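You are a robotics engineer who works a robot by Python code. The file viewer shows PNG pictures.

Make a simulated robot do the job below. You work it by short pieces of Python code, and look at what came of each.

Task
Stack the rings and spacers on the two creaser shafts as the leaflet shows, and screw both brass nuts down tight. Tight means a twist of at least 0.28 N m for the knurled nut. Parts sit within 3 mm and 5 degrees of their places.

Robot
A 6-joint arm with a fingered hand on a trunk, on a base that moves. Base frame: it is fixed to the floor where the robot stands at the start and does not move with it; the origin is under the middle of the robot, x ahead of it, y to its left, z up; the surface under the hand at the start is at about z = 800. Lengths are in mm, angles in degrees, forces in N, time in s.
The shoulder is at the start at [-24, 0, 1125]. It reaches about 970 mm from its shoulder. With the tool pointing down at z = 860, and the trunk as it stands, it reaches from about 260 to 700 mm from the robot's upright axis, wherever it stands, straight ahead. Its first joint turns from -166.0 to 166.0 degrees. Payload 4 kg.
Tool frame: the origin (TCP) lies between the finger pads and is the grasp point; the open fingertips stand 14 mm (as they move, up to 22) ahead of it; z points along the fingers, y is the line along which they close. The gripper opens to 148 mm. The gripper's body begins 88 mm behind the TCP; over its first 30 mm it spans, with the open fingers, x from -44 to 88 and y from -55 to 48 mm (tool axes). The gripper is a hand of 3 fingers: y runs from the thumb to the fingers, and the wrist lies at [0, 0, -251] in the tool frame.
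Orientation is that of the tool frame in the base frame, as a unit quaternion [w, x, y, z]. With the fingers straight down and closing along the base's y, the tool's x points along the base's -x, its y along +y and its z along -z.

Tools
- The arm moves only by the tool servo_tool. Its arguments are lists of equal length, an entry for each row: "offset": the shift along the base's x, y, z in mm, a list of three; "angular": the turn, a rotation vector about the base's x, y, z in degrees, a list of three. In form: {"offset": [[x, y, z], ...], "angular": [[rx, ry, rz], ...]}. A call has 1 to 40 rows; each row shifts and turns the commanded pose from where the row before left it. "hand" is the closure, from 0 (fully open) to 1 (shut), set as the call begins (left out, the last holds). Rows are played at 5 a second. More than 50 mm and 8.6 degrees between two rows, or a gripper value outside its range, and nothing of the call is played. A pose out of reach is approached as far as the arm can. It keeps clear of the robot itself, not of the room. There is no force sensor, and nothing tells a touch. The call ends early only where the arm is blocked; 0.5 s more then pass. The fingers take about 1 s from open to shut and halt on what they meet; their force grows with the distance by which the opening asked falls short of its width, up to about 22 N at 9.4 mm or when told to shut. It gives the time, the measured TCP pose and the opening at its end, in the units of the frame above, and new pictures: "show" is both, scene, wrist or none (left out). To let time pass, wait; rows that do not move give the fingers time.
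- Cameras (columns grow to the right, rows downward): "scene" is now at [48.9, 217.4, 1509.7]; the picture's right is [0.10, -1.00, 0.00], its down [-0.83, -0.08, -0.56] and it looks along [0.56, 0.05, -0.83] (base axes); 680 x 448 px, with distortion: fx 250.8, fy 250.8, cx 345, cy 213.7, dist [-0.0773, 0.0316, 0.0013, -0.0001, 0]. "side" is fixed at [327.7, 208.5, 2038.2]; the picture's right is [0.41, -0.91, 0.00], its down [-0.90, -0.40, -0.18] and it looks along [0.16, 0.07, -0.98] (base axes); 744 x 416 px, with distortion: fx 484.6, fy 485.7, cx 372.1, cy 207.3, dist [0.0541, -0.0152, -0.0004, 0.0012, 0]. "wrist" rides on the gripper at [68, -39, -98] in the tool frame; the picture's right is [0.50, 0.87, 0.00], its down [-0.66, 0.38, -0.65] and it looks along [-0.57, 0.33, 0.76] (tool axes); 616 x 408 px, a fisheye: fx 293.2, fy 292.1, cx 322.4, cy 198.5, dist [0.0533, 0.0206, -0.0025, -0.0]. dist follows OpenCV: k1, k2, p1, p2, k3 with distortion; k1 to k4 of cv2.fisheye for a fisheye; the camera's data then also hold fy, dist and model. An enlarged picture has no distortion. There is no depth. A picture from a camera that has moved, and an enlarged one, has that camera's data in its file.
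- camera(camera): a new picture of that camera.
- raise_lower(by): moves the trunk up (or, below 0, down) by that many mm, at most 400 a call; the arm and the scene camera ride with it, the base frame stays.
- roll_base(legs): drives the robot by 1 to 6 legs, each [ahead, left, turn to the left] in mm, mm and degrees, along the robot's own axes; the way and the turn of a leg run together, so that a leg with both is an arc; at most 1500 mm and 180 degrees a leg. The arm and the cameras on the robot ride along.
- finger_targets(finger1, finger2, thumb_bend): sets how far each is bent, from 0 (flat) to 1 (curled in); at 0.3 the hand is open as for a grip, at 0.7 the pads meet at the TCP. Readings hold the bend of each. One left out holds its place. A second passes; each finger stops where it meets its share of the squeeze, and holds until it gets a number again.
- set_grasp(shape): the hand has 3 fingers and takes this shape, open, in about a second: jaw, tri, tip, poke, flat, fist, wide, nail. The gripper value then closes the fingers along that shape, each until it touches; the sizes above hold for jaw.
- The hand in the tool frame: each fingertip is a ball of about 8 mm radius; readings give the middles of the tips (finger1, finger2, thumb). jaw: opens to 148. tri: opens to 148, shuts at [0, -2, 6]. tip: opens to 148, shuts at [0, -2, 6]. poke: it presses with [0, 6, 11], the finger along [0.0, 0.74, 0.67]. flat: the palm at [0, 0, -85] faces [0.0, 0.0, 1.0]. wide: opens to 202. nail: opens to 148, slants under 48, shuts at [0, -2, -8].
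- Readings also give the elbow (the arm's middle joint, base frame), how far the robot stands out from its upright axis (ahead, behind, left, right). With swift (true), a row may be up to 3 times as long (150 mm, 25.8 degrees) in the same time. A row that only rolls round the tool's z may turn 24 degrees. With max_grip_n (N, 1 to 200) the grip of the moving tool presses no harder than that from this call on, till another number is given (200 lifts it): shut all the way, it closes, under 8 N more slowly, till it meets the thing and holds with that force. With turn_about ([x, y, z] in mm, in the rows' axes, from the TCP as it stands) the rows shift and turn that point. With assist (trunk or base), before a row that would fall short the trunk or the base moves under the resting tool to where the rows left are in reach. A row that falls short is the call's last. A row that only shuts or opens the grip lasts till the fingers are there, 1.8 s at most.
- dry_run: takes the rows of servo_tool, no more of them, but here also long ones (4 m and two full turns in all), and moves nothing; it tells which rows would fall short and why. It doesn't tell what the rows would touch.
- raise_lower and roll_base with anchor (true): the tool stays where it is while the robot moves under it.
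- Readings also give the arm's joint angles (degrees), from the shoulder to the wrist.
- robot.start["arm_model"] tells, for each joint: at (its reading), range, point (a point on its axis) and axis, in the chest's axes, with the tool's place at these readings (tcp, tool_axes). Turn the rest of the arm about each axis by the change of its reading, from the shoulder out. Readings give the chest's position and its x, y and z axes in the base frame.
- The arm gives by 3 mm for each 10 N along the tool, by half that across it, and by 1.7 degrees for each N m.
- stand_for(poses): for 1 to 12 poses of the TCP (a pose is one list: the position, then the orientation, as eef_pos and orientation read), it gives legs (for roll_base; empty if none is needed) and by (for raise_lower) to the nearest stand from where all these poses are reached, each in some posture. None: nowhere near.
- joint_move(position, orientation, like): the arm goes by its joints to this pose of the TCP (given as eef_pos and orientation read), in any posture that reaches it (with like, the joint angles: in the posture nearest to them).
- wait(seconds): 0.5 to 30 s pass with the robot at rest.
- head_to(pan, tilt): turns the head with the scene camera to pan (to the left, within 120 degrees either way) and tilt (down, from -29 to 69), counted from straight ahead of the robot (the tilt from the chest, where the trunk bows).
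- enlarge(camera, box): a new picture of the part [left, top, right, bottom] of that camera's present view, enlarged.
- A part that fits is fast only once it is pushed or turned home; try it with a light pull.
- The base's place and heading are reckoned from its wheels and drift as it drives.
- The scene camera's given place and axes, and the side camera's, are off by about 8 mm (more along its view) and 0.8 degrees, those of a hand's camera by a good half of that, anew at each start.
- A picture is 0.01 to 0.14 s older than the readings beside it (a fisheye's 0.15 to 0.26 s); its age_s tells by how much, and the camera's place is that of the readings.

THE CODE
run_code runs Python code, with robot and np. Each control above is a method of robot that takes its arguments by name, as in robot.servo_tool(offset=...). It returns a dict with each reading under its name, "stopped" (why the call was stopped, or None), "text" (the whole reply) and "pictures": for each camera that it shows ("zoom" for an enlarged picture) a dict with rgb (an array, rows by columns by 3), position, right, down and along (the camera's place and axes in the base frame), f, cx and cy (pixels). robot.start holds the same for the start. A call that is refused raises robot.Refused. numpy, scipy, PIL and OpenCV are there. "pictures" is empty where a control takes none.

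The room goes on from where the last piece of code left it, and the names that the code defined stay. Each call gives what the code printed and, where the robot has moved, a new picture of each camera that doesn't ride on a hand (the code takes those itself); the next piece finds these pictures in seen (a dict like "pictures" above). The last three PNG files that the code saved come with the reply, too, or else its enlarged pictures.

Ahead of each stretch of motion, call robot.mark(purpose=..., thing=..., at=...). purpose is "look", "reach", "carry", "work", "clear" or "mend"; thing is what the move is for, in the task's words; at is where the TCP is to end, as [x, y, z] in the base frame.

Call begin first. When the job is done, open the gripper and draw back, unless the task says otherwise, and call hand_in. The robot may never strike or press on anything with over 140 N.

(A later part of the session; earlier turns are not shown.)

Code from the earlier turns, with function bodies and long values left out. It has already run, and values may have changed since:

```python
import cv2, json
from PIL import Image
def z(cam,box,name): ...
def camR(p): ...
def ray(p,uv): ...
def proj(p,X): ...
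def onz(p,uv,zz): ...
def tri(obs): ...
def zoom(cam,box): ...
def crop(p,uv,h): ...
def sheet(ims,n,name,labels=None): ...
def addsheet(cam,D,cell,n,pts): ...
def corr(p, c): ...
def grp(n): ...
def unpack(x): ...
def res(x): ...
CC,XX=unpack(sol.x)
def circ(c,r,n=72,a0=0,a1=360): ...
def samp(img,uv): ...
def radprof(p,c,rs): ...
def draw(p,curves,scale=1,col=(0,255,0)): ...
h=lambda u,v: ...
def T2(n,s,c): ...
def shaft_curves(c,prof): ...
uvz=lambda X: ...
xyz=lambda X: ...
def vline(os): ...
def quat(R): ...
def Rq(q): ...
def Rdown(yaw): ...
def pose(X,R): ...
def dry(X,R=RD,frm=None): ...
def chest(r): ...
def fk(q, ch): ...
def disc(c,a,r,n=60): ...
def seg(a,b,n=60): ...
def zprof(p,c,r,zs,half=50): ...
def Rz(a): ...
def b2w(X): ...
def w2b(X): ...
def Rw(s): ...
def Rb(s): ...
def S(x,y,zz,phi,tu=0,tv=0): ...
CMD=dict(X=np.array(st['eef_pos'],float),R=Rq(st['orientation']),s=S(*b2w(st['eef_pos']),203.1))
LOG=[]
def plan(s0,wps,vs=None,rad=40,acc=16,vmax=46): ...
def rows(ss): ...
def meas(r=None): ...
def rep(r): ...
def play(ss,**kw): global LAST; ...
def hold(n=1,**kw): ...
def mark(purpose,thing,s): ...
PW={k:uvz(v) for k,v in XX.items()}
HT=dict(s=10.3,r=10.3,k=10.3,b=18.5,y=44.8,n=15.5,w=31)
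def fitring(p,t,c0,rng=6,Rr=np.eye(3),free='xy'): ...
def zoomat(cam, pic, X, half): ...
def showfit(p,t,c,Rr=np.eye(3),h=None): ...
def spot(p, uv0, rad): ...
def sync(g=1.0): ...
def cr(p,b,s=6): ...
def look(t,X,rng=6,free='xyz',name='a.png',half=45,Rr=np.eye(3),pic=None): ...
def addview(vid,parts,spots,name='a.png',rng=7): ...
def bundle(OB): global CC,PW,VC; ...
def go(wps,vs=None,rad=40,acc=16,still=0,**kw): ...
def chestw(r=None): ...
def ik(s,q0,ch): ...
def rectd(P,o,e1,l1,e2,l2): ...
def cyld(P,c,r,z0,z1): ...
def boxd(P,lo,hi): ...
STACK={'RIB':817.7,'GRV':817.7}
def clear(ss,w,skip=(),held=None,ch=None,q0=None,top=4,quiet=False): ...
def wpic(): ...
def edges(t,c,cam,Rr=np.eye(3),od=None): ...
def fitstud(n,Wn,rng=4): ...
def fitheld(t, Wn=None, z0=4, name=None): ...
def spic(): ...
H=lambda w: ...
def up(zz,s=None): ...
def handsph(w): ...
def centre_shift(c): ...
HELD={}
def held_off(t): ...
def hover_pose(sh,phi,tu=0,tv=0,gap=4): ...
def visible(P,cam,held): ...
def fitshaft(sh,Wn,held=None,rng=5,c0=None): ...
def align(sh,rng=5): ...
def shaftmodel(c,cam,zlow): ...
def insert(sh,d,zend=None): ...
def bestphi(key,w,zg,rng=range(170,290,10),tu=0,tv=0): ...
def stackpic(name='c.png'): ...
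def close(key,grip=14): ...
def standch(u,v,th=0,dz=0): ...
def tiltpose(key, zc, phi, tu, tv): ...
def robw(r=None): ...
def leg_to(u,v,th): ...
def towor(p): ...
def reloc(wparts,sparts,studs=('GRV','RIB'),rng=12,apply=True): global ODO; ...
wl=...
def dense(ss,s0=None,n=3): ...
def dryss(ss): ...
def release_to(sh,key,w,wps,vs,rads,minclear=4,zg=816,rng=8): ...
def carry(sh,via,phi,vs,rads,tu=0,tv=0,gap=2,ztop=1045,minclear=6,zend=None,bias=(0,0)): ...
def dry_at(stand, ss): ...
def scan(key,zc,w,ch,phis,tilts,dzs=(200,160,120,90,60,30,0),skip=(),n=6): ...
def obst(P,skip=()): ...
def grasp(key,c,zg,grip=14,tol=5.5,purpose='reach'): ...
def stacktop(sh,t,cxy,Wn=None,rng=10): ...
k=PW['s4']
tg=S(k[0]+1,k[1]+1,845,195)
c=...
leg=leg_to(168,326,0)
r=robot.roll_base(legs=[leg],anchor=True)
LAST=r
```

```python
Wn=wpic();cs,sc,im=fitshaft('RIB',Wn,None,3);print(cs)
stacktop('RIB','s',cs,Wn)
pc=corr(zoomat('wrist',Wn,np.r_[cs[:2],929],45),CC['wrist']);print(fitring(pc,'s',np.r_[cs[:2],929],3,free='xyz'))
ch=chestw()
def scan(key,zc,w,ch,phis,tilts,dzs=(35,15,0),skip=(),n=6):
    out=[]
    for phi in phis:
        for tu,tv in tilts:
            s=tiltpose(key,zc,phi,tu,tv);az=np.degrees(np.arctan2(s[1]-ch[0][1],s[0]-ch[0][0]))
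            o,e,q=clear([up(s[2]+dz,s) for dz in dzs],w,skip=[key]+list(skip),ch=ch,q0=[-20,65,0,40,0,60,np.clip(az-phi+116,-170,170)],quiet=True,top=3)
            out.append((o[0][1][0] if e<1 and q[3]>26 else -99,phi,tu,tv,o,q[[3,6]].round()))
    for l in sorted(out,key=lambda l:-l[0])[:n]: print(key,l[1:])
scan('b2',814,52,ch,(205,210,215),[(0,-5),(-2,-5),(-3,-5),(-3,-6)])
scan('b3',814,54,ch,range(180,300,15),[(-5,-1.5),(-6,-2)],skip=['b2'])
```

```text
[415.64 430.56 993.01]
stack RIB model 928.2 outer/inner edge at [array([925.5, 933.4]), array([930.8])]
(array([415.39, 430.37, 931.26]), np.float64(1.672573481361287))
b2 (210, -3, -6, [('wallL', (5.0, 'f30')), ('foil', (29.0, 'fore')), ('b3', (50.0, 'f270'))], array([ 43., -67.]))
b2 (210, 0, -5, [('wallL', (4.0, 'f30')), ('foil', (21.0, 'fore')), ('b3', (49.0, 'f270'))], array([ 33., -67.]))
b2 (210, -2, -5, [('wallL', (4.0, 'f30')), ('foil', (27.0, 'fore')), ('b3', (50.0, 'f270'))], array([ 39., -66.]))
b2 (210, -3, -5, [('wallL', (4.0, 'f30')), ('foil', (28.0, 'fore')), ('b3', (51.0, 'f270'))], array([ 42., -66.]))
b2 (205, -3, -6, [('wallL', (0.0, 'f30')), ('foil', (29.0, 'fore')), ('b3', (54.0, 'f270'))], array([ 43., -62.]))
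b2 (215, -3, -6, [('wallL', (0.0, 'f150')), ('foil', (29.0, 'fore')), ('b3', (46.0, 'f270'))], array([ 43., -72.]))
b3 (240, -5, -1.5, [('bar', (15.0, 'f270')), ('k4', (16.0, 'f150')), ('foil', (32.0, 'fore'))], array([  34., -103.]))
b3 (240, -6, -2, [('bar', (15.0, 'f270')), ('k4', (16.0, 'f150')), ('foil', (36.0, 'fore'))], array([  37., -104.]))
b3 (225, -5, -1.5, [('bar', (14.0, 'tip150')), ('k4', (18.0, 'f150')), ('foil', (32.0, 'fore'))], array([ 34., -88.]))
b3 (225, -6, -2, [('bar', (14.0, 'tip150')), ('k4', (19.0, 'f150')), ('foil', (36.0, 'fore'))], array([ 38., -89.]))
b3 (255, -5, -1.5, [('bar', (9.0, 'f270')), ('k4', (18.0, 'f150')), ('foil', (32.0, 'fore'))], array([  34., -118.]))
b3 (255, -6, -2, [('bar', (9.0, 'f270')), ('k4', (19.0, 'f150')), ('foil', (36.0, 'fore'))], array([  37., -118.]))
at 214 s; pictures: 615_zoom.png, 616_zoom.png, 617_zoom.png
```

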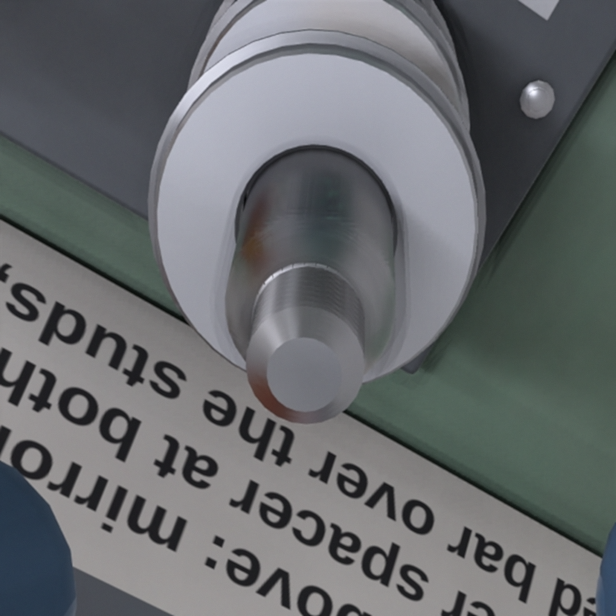

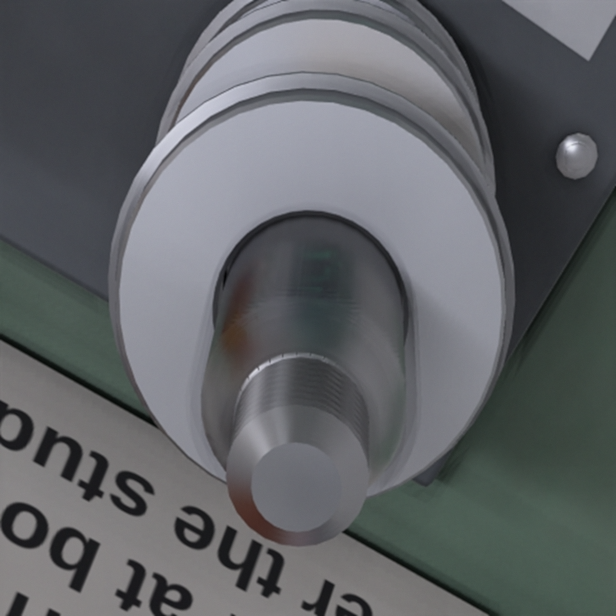

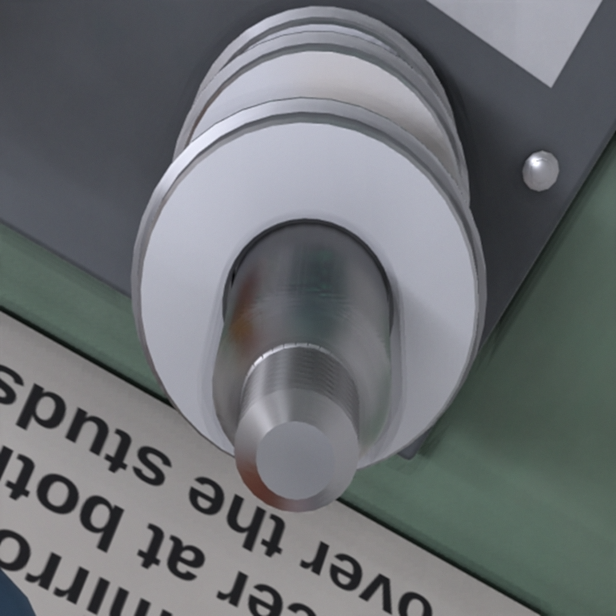

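```python
STACK['RIB']=STACK['GRV']=931.2
TH_=dict(k=11.5,r=11.5,s=11.5,b=20.5,y=46.5)
tgG=tiltpose('b2',813.5,210,-3,-6.5);tg=up(856,tgG)-S(0,7,0,0);print(tgG)
wps=[S(560,470,1135,210,-1,-2),S(755,545,1125,210,-3,-4),S(788,600,950,210,-3,-6.5),S(793,628,885,210,-3,-6.5),tg]
ss=plan(CMD['s'],wps,[46,46,36,25,18],[80,70,50,20,0]);o,e,q=clear(dense(ss),51);dr=dryss(np.vstack([ss,tgG]));print(dr)
assert o[0][1][0]>9 and dr.startswith('every')
mark('reach','blue spacer',tgG);r=play(list(ss)+[ss[-1]]*2)
c,sc=look('b',PW['b2'],8,free='xyz')
Wn=wpic()
for n in['b3','k4']:
    pc=corr(zoomat('wrist',Wn,PW[n],42),CC['wrist']);c_,sc_=fitring(pc,n[0],PW[n],6);print(n,(c_-PW[n]).round(1),round(sc_,2))
Image.fromarray(draw(Wn,wl[:3],2)).save('b.png')
```

```text
[794.26 641.69 818.96 210.    -3.    -6.5 ]
clear [('wallL', (13.0, 'f30')), ('b2', (23.0, 'tip30')), ('foil', (42.0, 'cam')), ('b3', (63.0, 'f270'))] ikerr 0.3 qend [-23.  63.   0.  46.   2.  59. -68.] elbow range 46.0 132.0
every row is in reach
t 218.3 stop None | at [794.6 635.8 854.6 210.2  -2.9  -6.4] err [ 0.3  1.1 -1.4  0.2  0.1  0.1] w 50.9 q [-23.3, 63.3, 0.0, 45.0, 2.0, 59.6, -67.7] chest [74.6, 345.1, 1129.2]
fit b [794.2 639.5 821.8] score 1.75 rel TCP [ -0.4   3.7 -32.8]
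b3 [ 2.2 -2.8  0. ] 1.39
k4 [ 1.9 -1.8  0. ] 1.68
at 218 s; pictures: scene, side, a.png, b.png
```

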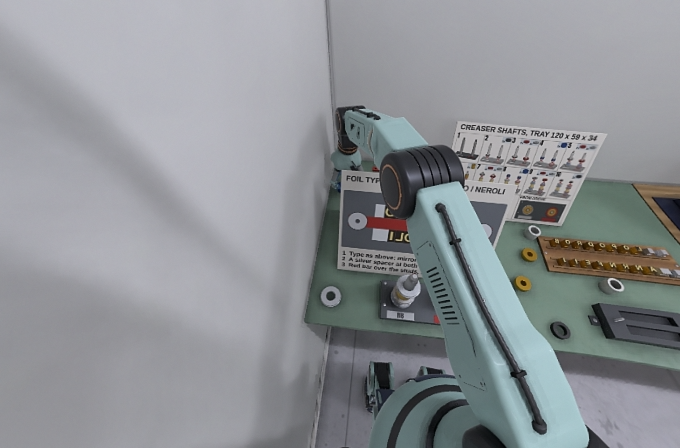

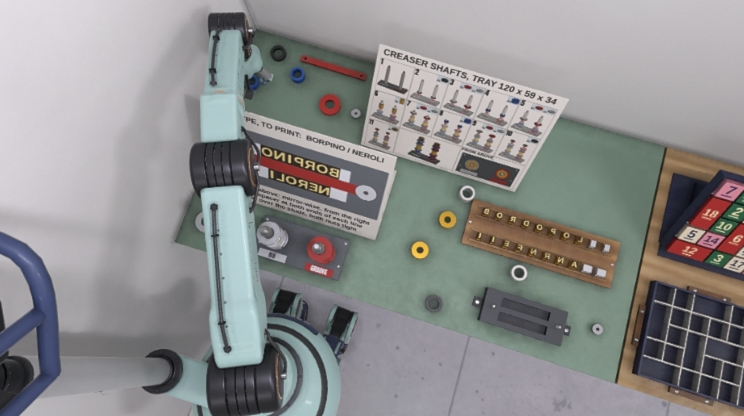

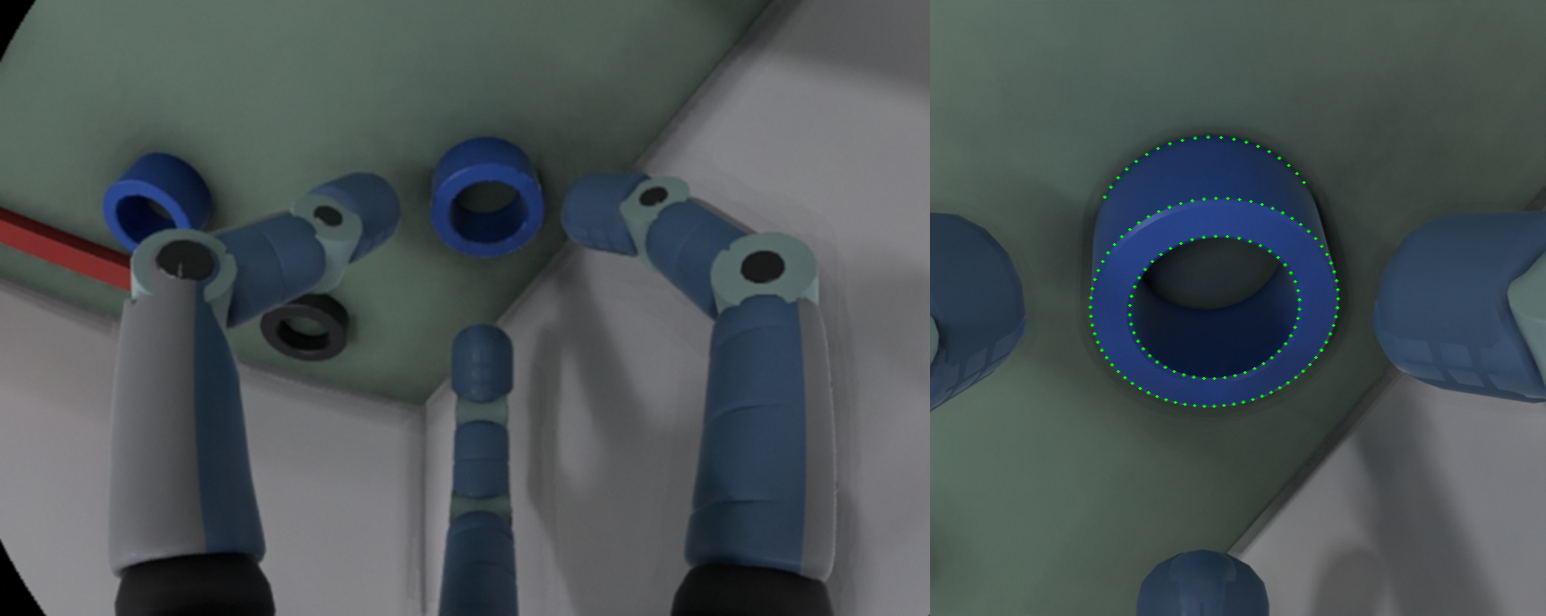

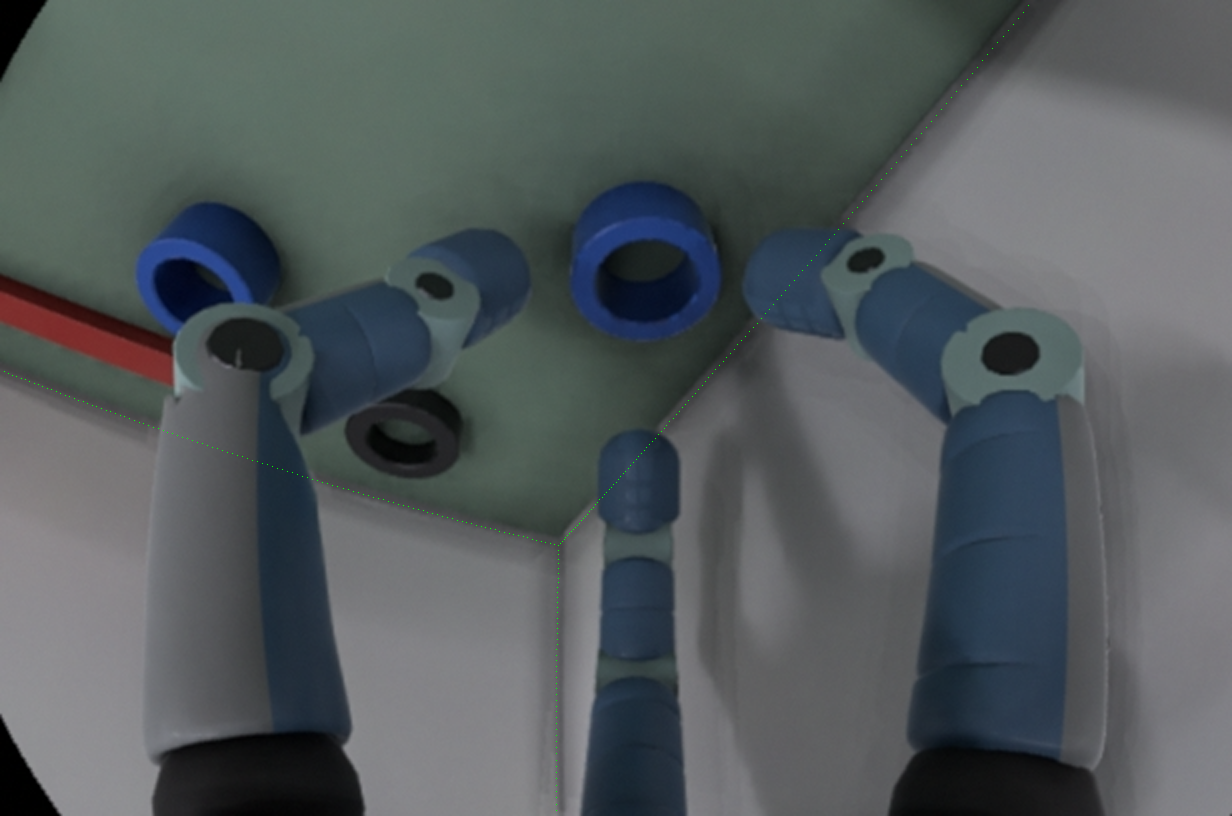

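```python
def rot_tilt(tu,tv,a): return tuple((Rz(a)@[tu,tv,0])[:2])
if grasp('b2',c-[0,1.5,0],819.5):
    Image.open('b.png').save('c.png')
    assert abs(LAST['gripper_width']-32)<4.5
    tl=rot_tilt(-3,-6.5,60);s=CMD['s']
    via=[s+S(0,-4,32,0),S(792,622,890,210,-3,-6.5),S(788,600,950,210,-3,-6.5),S(755,535,1130,210,-3,-5),S(560,400,1140,245,*rot_tilt(-3,-6.5,35))]
    d,ok=carry('GRV',via,270,[12,25,36,46,46],[15,20,50,70,80],tu=tl[0],tv=tl[1],gap=2,ztop=1060,zend=953)
```

```text
t 219.8 stop None | at [796.  635.  819.3 210.2  -2.9  -6.4] err [ 1.1 -1.3 -0.8  0.2  0.1  0.1] w 50.9 q [-23.1, 66.8, 0.0, 43.5, 2.1, 57.5, -68.0] chest [74.6, 345.1, 1129.2]
fit b [793.3 639.2 821.1] score 1.75 rel TCP [-2.7  4.1  1.8]
off [-1.62  3.63]
t 221.1 stop None | at [795.9 635.4 818.9 210.2  -2.9  -6.4] err [ 1.  -1.  -1.2  0.2  0.1  0.1] w 32.4 q [-23.1, 66.9, 0.0, 43.4, 2.1, 57.6, -68.0] chest [74.6, 345.2, 1129.2]
[[22.3, 12.6, 5.3], [-21.8, 12.3, 6.1], [-0.4, -21.6, 4.8]]
held b rel TCP (world axes) [-2.8  3.5  2.5] tool axes [ 2.7  3.8 -2.2] lean u,v [0.8 0.3] score 1.81
clear [('wallL', (15.0, 'body')), ('foil', (41.0, 'fore')), ('GRV', (45.0, 'held')), ('b3', (55.0, 'f270'))] ikerr 0.3 qend [  10.  -11.    0.  134.    8.   55. -163.] elbow range 45.0 134.0
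clear [('RIB', (44.0, 'f150')), ('foil', (88.0, 'f270')), ('plate', (118.0, 'tip270')), ('foilbase', (139.0, 'tip270'))] ikerr 0.1 qend [  10.    2.    0.  142.   12.   34. -170.] elbow range 139.0 142.0
t 226.8 stop None | at [ 421.1  308.7 1011.   270.3    4.2   -6. ] err [ 0.9  2.1 -0.   0.3  0.  -0.1] w 31.8 q [10.1, -6.6, 0.0, 138.9, 9.1, 45.7, -166.5] chest [74.5, 345.1, 1129.2]
held b rel TCP (world axes) [-1.3 -1.5  1.3] tool axes [ 1.9  0.5 -1.3] lean u,v [ 0.8 -1.4] score 1.86
stud [418.2 304.6 993. ] 0.85 stud-ring [ -1.5  -2.8 -10. ]
ok True
at 227 s; pictures: scene, side, b.png, c.png, a.png
```

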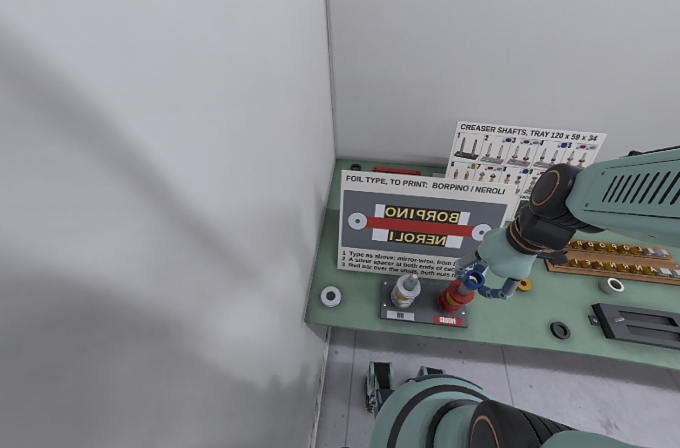

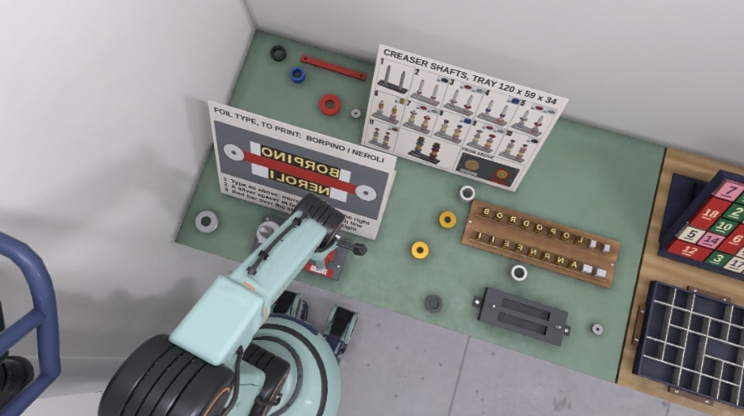

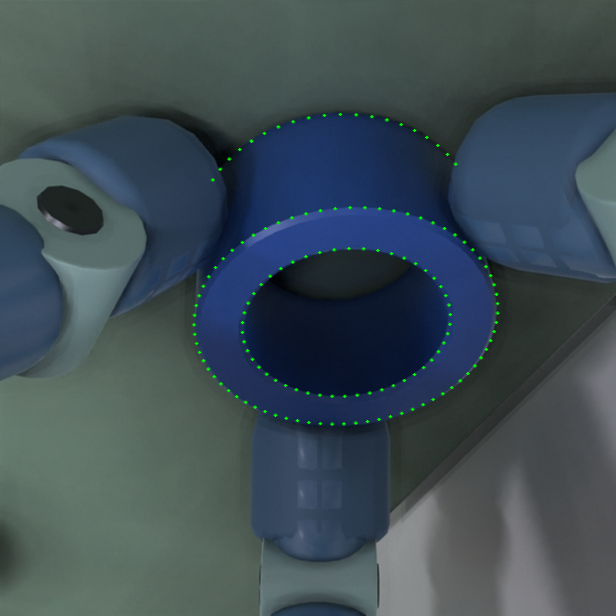

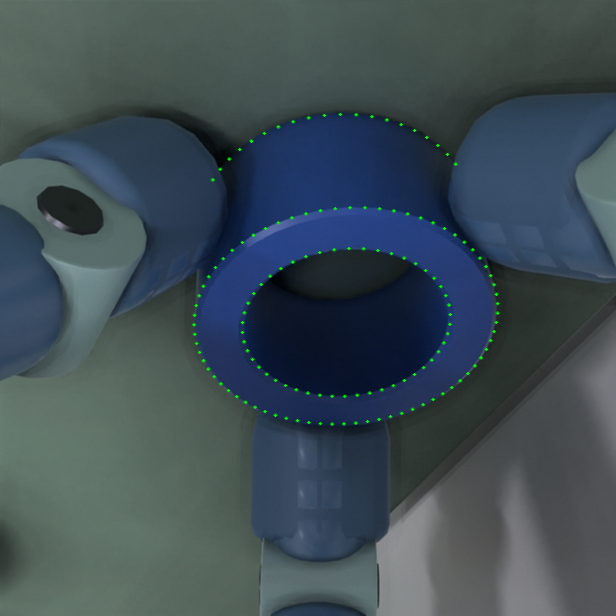

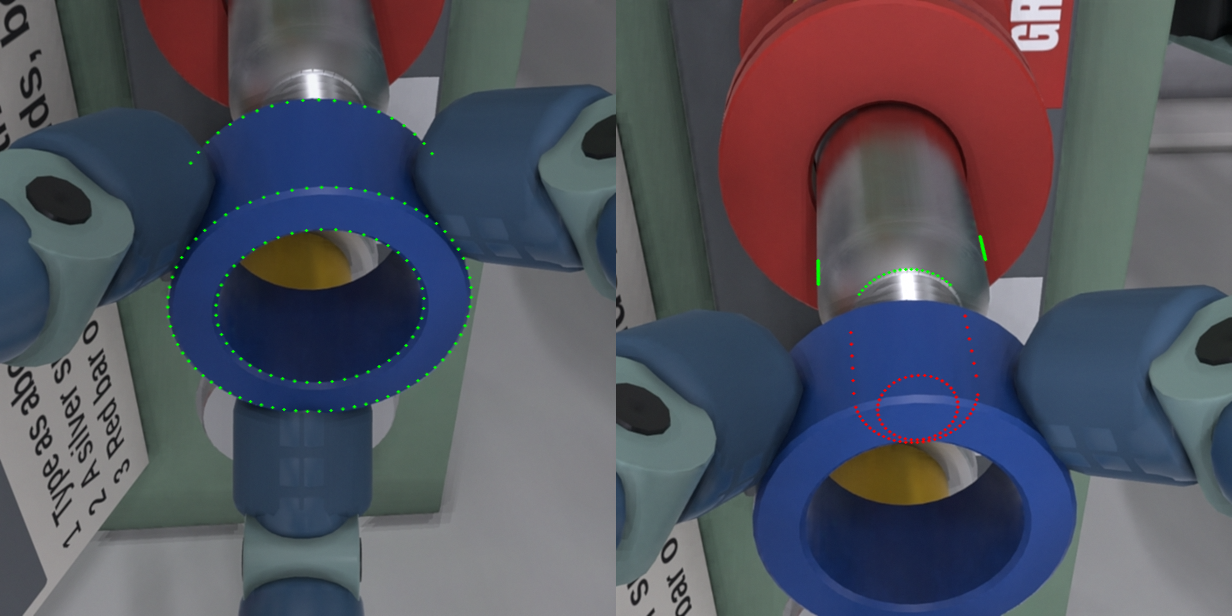

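```python
def insert(sh,d,zend=None,dphi=0):
    t=HELD['t'];s=CMD['s'].copy();s[:2]+=d;below=HELD['off'][2]+HT[t]
    if dphi: s[3]+=dphi;s[4:]=rot_tilt(s[4],s[5],dphi)
    zend=zend or max(918,STACK[sh]+below+3)
    zc=993-29+below
    wps=[up(s[2]-4,s),up(max(zc,zend),s)]+([up(zend,s)] if zend<zc-1 else [])
    ss=plan(CMD['s'],wps,[8,8,16][:len(wps)],3,10);dr=dryss(ss);assert dr.startswith('every'),dr
    r=play(ss);print(r['fingertips'])
    Wn=wpic();A=cv2.resize(Wn['rgb'],(678,449),interpolation=cv2.INTER_CUBIC)
    sheet([A,zoomat('scene',spic(),[415,368,910],150)['rgb']],2,'b.png')
insert('GRV',d,zend=953.5,dphi=-3)
```

```text
t 229.1 stop None | at [418.8 304.9 954.5 267.    3.6  -6.1] err [ 0.1  1.   1.   0.  -0.2 -0.1] w 31.4 q [10.8, 1.7, 0.0, 142.7, 12.3, 33.6, -167.9] chest [74.7, 345.0, 1129.2]
[[21.1, 12.5, 6.0], [-22.2, 11.4, 5.8], [-0.4, -21.6, 4.8]]
at 229 s; pictures: scene, side, b.png
```

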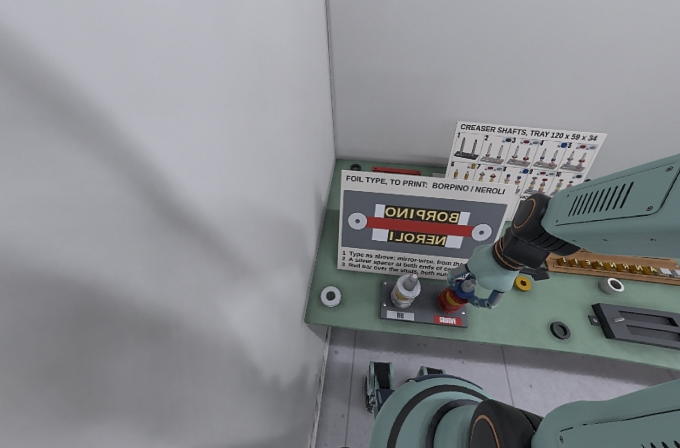

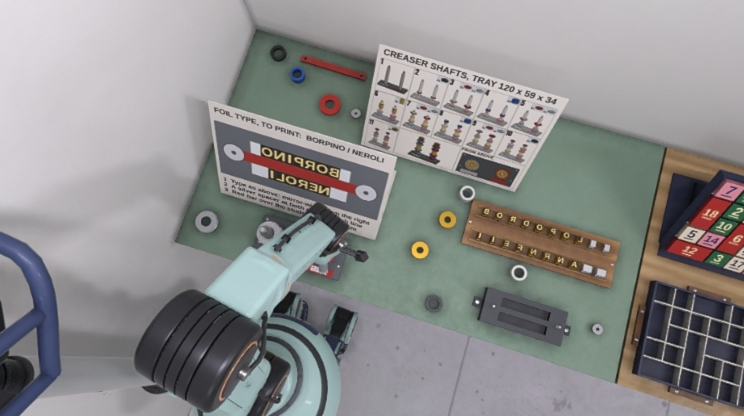

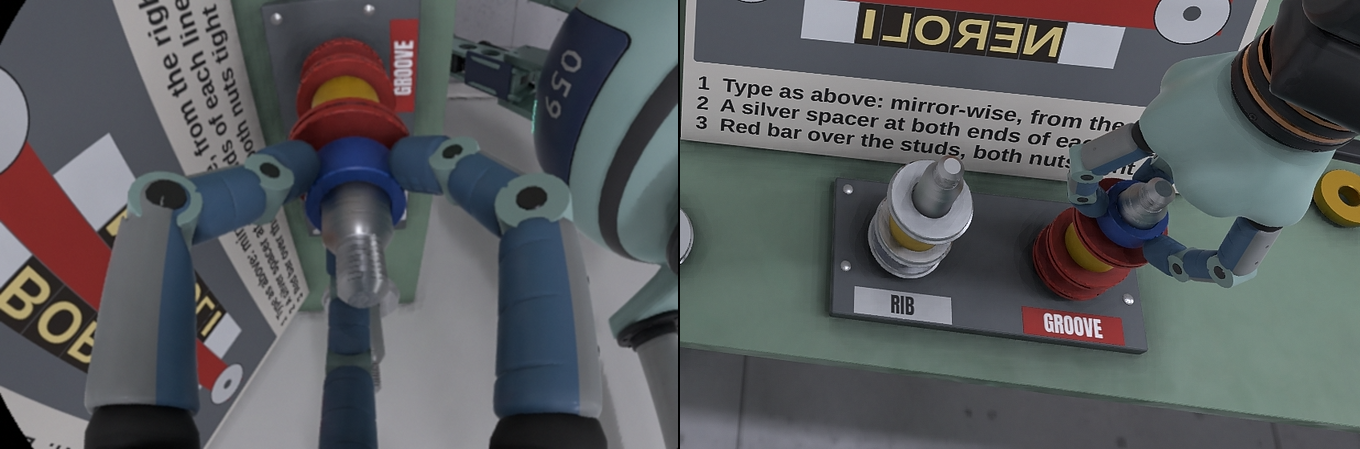

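```python
import inspect
print(CMD['s'].round(1),meas().round(1),LAST['joint angles'])
scan('b3',814,54,chestw(),range(200,290,10),[(-6,-2),(-5,-2),(-7,-2),(-6,0),(-5,-4)],n=10)
for phi,a in((240,-60),(240,-70),(240,60),(230,-60)):
    tu,tv=rot_tilt(-6,-2,a);s=S(415.6,430.8,953.5,phi+a,tu,tv)
    print(phi,a,np.round([tu,tv],1),end=' ');clear([up(1045,s),up(1000,s),s],32,skip=['RIB'],q0=[-20,65,0,100,0,60,np.clip(21-phi-a+116,-170,170)])
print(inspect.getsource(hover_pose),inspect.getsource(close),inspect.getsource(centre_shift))
```

```text
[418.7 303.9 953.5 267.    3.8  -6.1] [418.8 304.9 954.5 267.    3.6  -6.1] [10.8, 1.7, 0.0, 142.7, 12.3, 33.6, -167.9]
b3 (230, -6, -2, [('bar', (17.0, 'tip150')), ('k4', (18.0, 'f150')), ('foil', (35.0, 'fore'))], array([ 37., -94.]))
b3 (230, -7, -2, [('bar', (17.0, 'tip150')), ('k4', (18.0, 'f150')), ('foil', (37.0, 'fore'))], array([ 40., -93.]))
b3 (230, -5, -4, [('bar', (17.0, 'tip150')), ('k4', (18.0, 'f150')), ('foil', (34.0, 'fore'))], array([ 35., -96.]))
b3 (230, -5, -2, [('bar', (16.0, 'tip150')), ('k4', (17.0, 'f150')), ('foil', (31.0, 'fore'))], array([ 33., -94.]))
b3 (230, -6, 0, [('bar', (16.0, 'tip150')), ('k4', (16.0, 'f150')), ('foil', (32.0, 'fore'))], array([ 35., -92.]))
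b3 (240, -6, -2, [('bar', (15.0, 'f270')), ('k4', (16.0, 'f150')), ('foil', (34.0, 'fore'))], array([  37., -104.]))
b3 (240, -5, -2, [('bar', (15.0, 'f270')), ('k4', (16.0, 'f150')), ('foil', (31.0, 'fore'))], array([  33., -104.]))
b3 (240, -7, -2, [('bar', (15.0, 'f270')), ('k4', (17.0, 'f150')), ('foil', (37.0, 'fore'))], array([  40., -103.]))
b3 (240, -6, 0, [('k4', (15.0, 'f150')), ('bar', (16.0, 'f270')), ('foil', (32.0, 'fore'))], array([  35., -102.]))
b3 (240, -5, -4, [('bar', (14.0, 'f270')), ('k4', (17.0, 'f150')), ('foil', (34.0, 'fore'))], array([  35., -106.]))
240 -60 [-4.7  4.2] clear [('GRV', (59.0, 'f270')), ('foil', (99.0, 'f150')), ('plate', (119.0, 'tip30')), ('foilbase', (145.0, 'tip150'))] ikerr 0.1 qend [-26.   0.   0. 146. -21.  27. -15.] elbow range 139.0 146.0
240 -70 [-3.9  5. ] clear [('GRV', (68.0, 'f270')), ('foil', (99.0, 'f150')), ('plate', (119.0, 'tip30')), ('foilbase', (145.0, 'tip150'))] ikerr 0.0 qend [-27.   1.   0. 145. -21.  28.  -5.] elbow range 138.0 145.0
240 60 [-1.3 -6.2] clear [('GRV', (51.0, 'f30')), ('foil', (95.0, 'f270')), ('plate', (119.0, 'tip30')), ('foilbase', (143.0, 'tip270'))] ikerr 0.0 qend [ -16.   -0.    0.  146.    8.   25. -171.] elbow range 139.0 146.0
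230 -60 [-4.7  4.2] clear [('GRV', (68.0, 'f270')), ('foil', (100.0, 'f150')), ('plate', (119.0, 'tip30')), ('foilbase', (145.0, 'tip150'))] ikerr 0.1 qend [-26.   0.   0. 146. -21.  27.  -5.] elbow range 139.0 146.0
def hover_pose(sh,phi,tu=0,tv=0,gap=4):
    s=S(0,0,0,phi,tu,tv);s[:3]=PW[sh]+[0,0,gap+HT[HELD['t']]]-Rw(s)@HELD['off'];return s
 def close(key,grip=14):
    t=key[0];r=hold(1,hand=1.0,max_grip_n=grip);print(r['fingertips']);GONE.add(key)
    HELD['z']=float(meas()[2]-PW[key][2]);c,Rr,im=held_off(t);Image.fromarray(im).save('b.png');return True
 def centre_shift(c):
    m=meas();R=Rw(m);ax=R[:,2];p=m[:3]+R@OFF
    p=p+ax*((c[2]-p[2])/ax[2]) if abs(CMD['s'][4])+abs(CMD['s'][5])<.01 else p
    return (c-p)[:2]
at 229 s; pictures: none, as the robot has not moved
```

```python
hb=tiltpose('b3',814,235,-6,-2);print(hb)
wps=[up(1075),S(560,440,1135,255,0,-4),S(760,515,1125,240,-6,-2),up(950,hb)+S(-8,-2,0,0),up(857,hb)]
ss=plan(CMD['s'],wps,[30,46,46,46,25],[40,80,80,40,0]);STACK['GRV']=951.7
clear(dense(ss)[3:],54);print(dryss(ss),len(ss));STACK['GRV']=931.2
c,sc=release_to('GRV','b3',54,wps,[30,46,46,46,25],[40,80,80,40,0],minclear=4,zg=819.5)
STACK['GRV']=951.7
```

```text
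[850.66 529.83 819.59 235.    -6.    -2.  ]
clear [('GRV', (5.0, 'tip270')), ('b3', (22.0, 'tip30')), ('bar', (41.0, 'tip270')), ('k4', (43.0, 'tip150'))] ikerr 0.3 qend [-15.  66.   0.  38.  -2.  62. -99.] elbow range 38.0 142.0
every row is in reach 24
clear [('GRV', (7.0, 'tip270')), ('b3', (22.0, 'tip30')), ('bar', (41.0, 'tip270')), ('k4', (43.0, 'tip150'))] ikerr 0.3 qend [-15.  66.   0.  38.  -2.  62. -99.] elbow range 38.0 142.0
t 230.2 stop None | at [418.8 304.7 954.6 267.    3.6  -6.1] err [ 0.1  0.8  1.1  0.  -0.2 -0.1] w 59.0 q [10.9, 1.7, 0.0, 142.7, 12.4, 33.6, -168.0] chest [74.6, 345.1, 1129.2]
t 235.5 stop None | at [850.9 530.7 857.2 235.3  -5.8  -2. ] err [0.2 0.9 0.2 0.3 0.2 0. ] w 53.6 q [-15.4, 66.0, 0.0, 37.9, -1.9, 62.6, -98.8] chest [74.6, 345.2, 1129.2]
fit b [852.9 527.8 822. ] score 1.8 rel TCP [  2.   -2.9 -35.2]
at 236 s; pictures: scene, side, a.png, c.png
```

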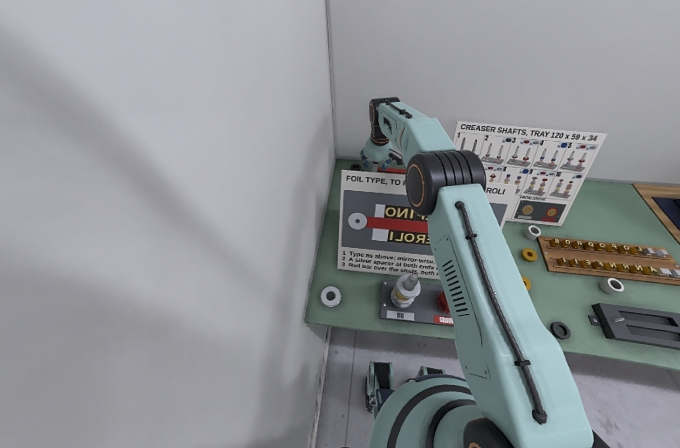

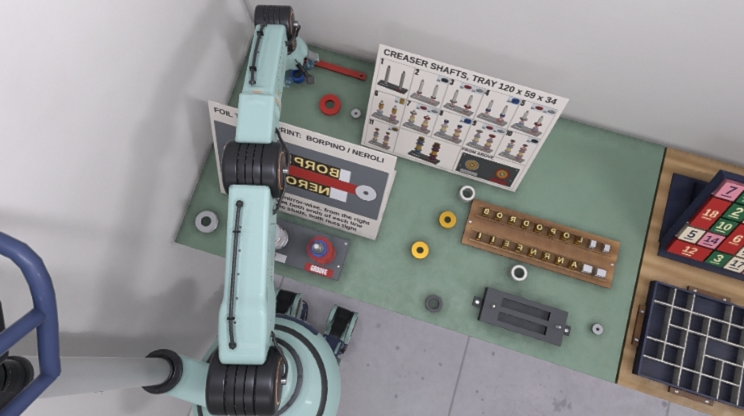

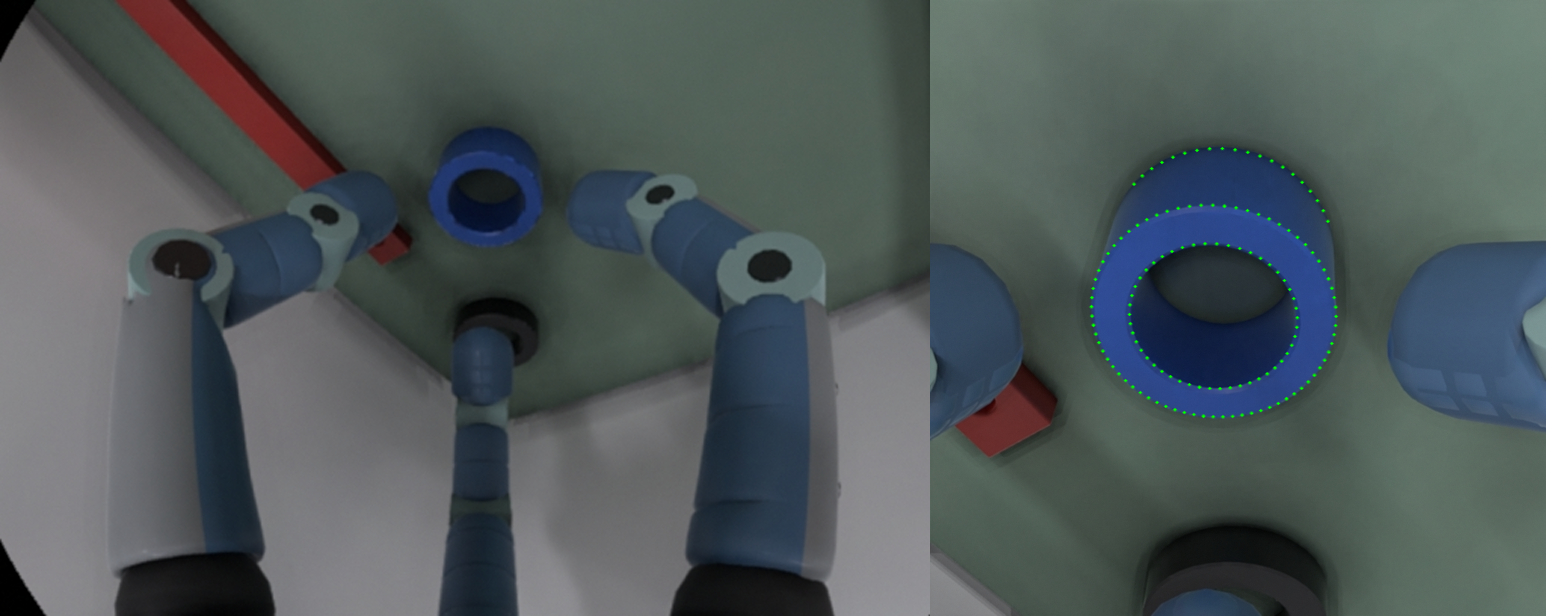

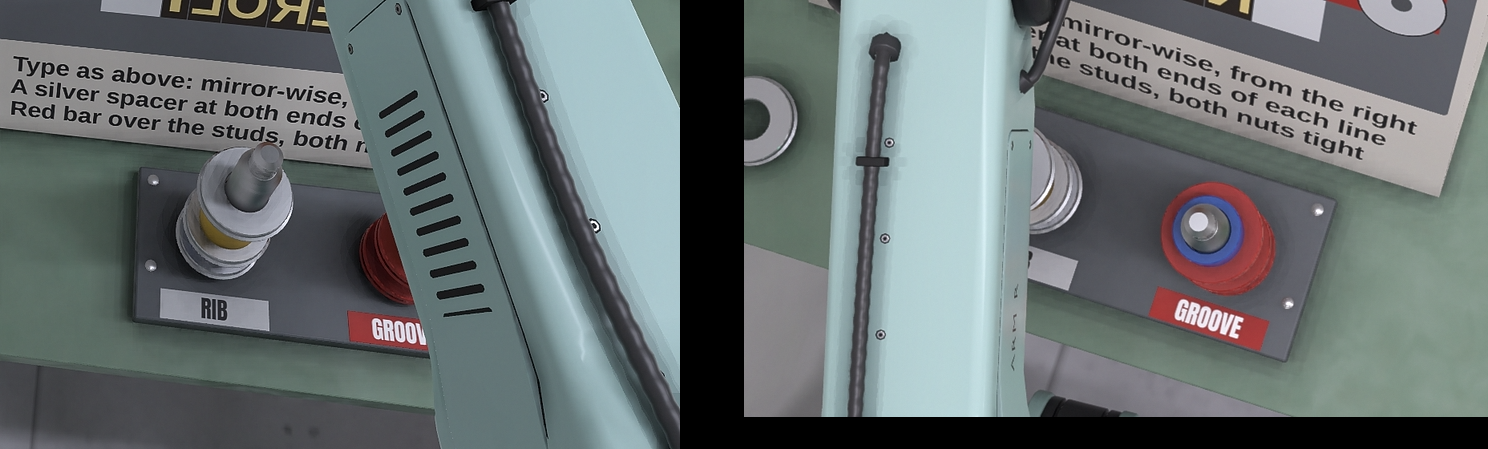

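```python
ok=grasp('b3',c,819.5);print(ok,HELD)
```

```text
t 237.0 stop None | at [852.6 526.6 820.2 235.3  -5.8  -2. ] err [-1.2 -0.3  0.8  0.3  0.2  0. ] w 53.6 q [-15.1, 70.4, 0.0, 35.1, -1.9, 60.9, -99.1] chest [74.6, 345.1, 1129.2]
fit b [850.7 526.8 821.3] score 1.82 rel TCP [-1.9  0.2  1.1]
off [-0.68  0.23]
t 238.3 stop None | at [852.6 526.8 820.2 235.3  -5.8  -2. ] err [-1.2 -0.1  0.8  0.3  0.2  0. ] w 34.7 q [-15.1, 70.4, 0.0, 35.1, -1.9, 60.9, -99.1] chest [74.7, 345.2, 1129.2]
[[22.1, 13.2, 5.5], [-20.8, 13.9, 5.6], [0.1, -21.9, 5.0]]
held b rel TCP (world axes) [-1.1  0.4  1.3] tool axes [ 0.7  0.8 -1.4] lean u,v [0.3 0.6] score 1.9
True {'off': array([ 0.72,  0.81, -1.37]), 't': 'b', 'z': 0.11032403009846803}
at 238 s; pictures: scene, side, a.png, b.png
```

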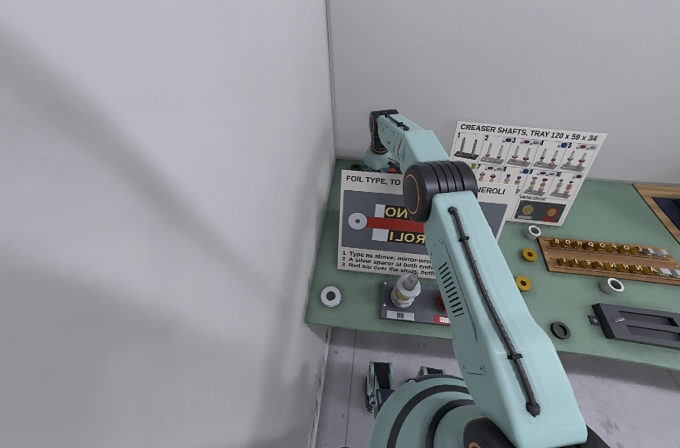

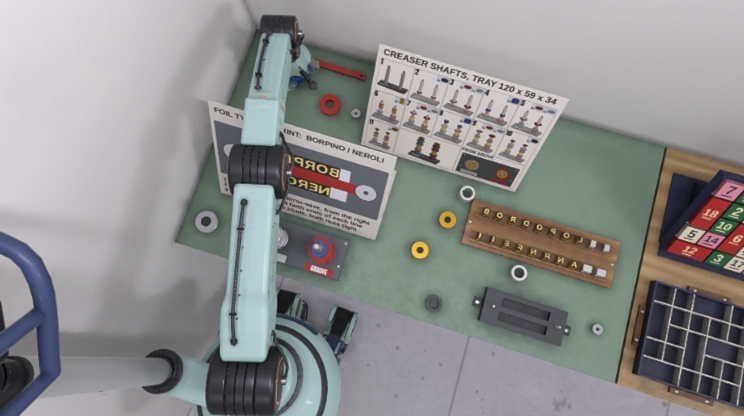

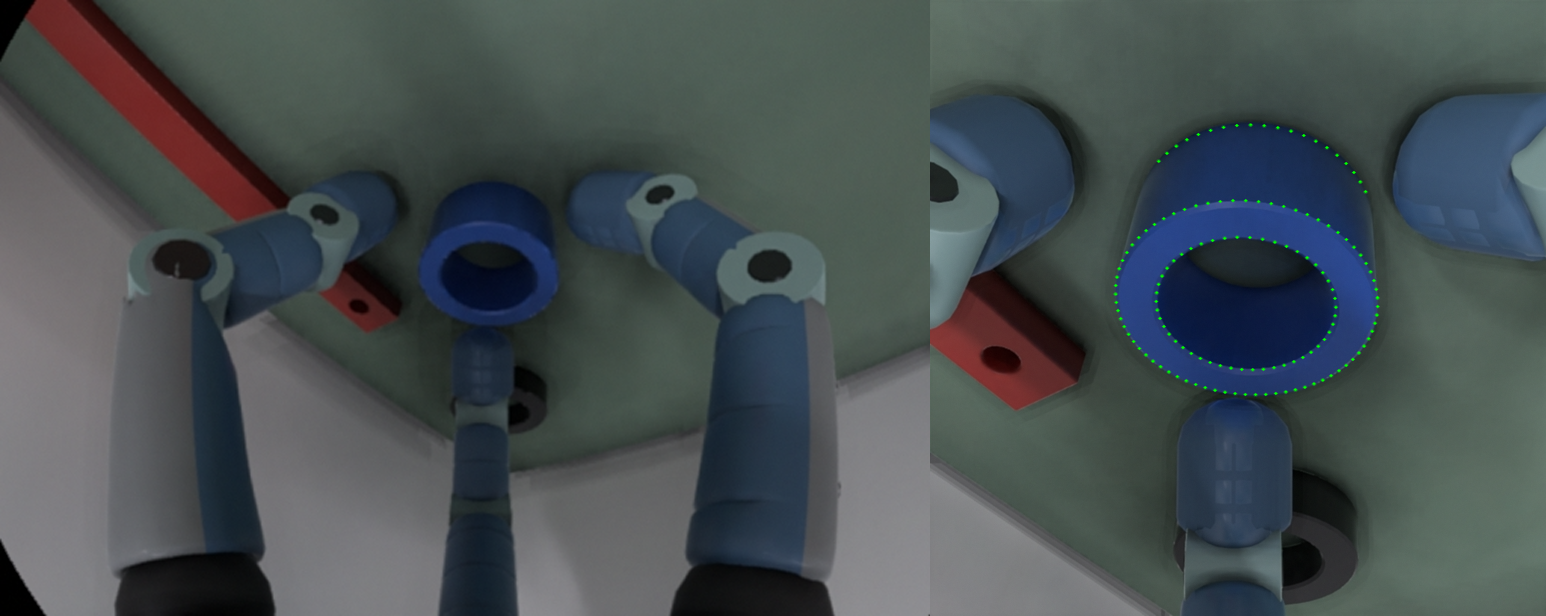

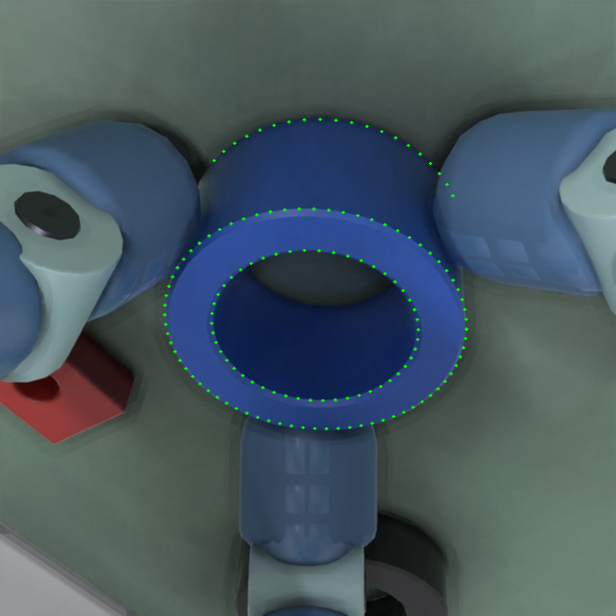

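```python
tu,tv=rot_tilt(-6,-2,-60)
s0=CMD['s']
via=[up(950)+S(-6,-2,0,0),S(765,510,1128,225,*rot_tilt(-6,-2,-10)),S(560,460,1135,195,*rot_tilt(-6,-2,-40))]
d,ok=carry('RIB',via,175,[30,46,46],[40,80,80],tu,tv,gap=3,ztop=1060,zend=953.5);print(d)
```

```text
clear [('bar', (26.0, 'held')), ('k4', (36.0, 'f150')), ('RIB', (42.0, 'held')), ('foil', (45.0, 'held'))] ikerr 0.3 qend [-27. -13.   0. 137. -13.  47. -20.] elbow range 37.0 137.0
clear [('GRV', (56.0, 'f270')), ('foil', (97.0, 'f150')), ('plate', (118.0, 'tip30')), ('foilbase', (144.0, 'tip150'))] ikerr 0.1 qend [-26.   0.   0. 146. -21.  26. -10.] elbow range 142.0 146.0
t 243.3 stop None | at [ 415.1  432.8 1013.1  175.5   -4.8    4.2] err [-0.7  3.2 -0.1  0.5 -0.   0. ] w 34.2 q [-27.8, -8.8, 0.0, 141.8, -15.2, 39.1, -15.6] chest [74.6, 345.1, 1129.2]
held b rel TCP (world axes) [-1.4 -0.2  2.4] tool axes [ 0.8 -0.9 -2.4] lean u,v [-0.5  0.7] score 1.8
stud [417. 429. 993.] 1.0 stud-ring [  3.2  -3.5 -13.2]
ok True
[ 3.2  -3.49]
at 243 s; pictures: scene, side, a.png
```

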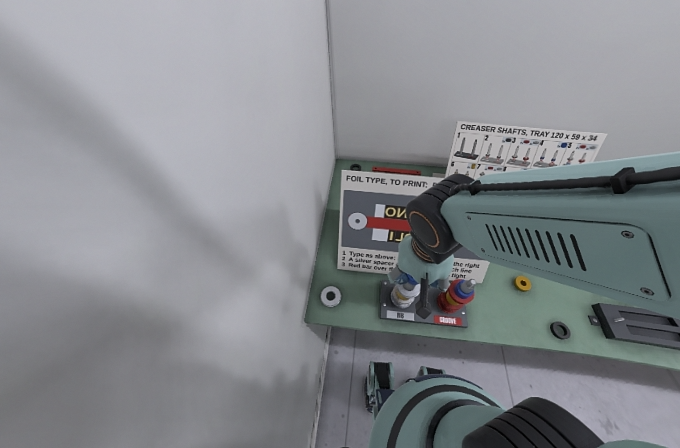

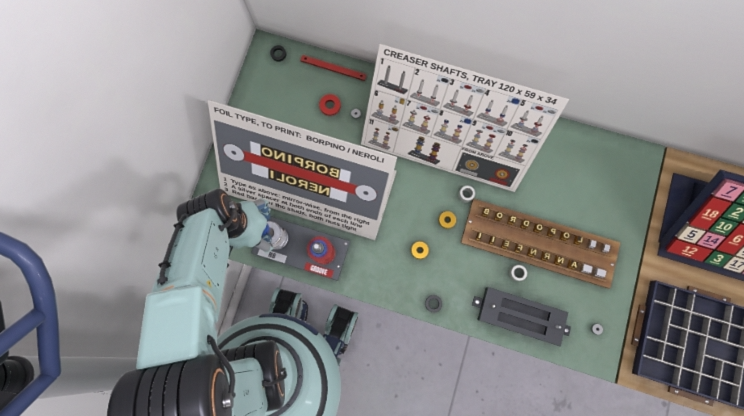

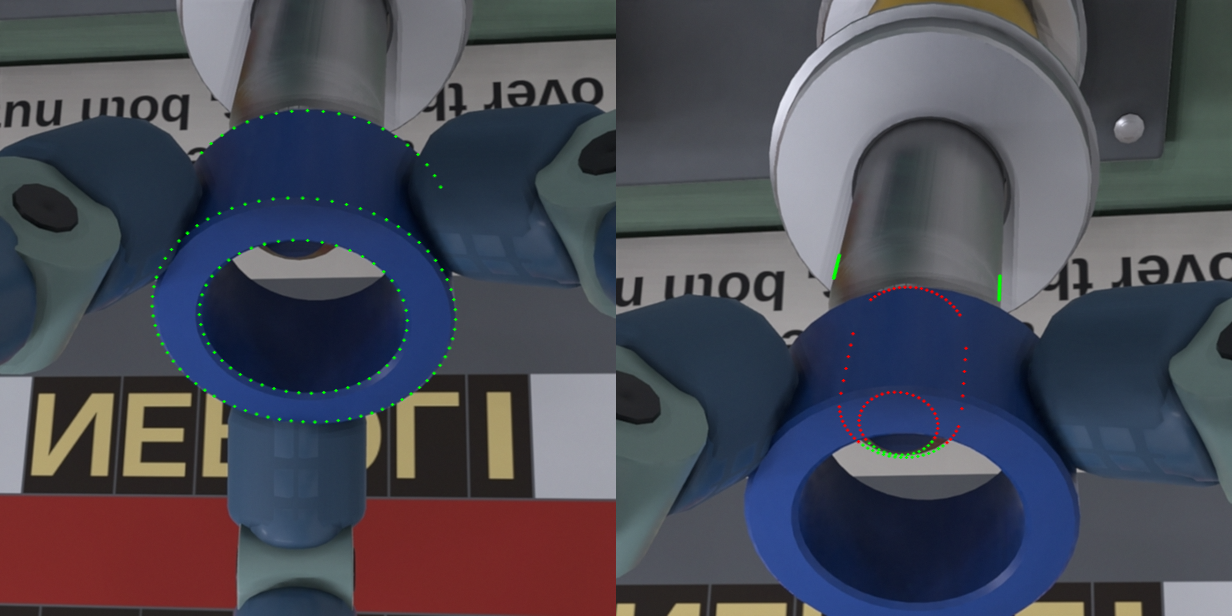

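```python
insert('RIB',d*0.85,zend=953.5)
```

```text
t 245.0 stop None | at [418.  427.  954.  175.   -4.9   4.3] err [-0.5  0.4  0.5 -0.  -0.1  0.1] w 34.7 q [-25.8, 0.3, 0.0, 145.6, -21.2, 26.4, -9.9] chest [74.5, 346.0, 1129.8]
[[23.2, 11.9, 4.5], [-18.9, 13.3, 5.1], [0.1, -21.9, 5.0]]
at 245 s; pictures: scene, side, b.png
```

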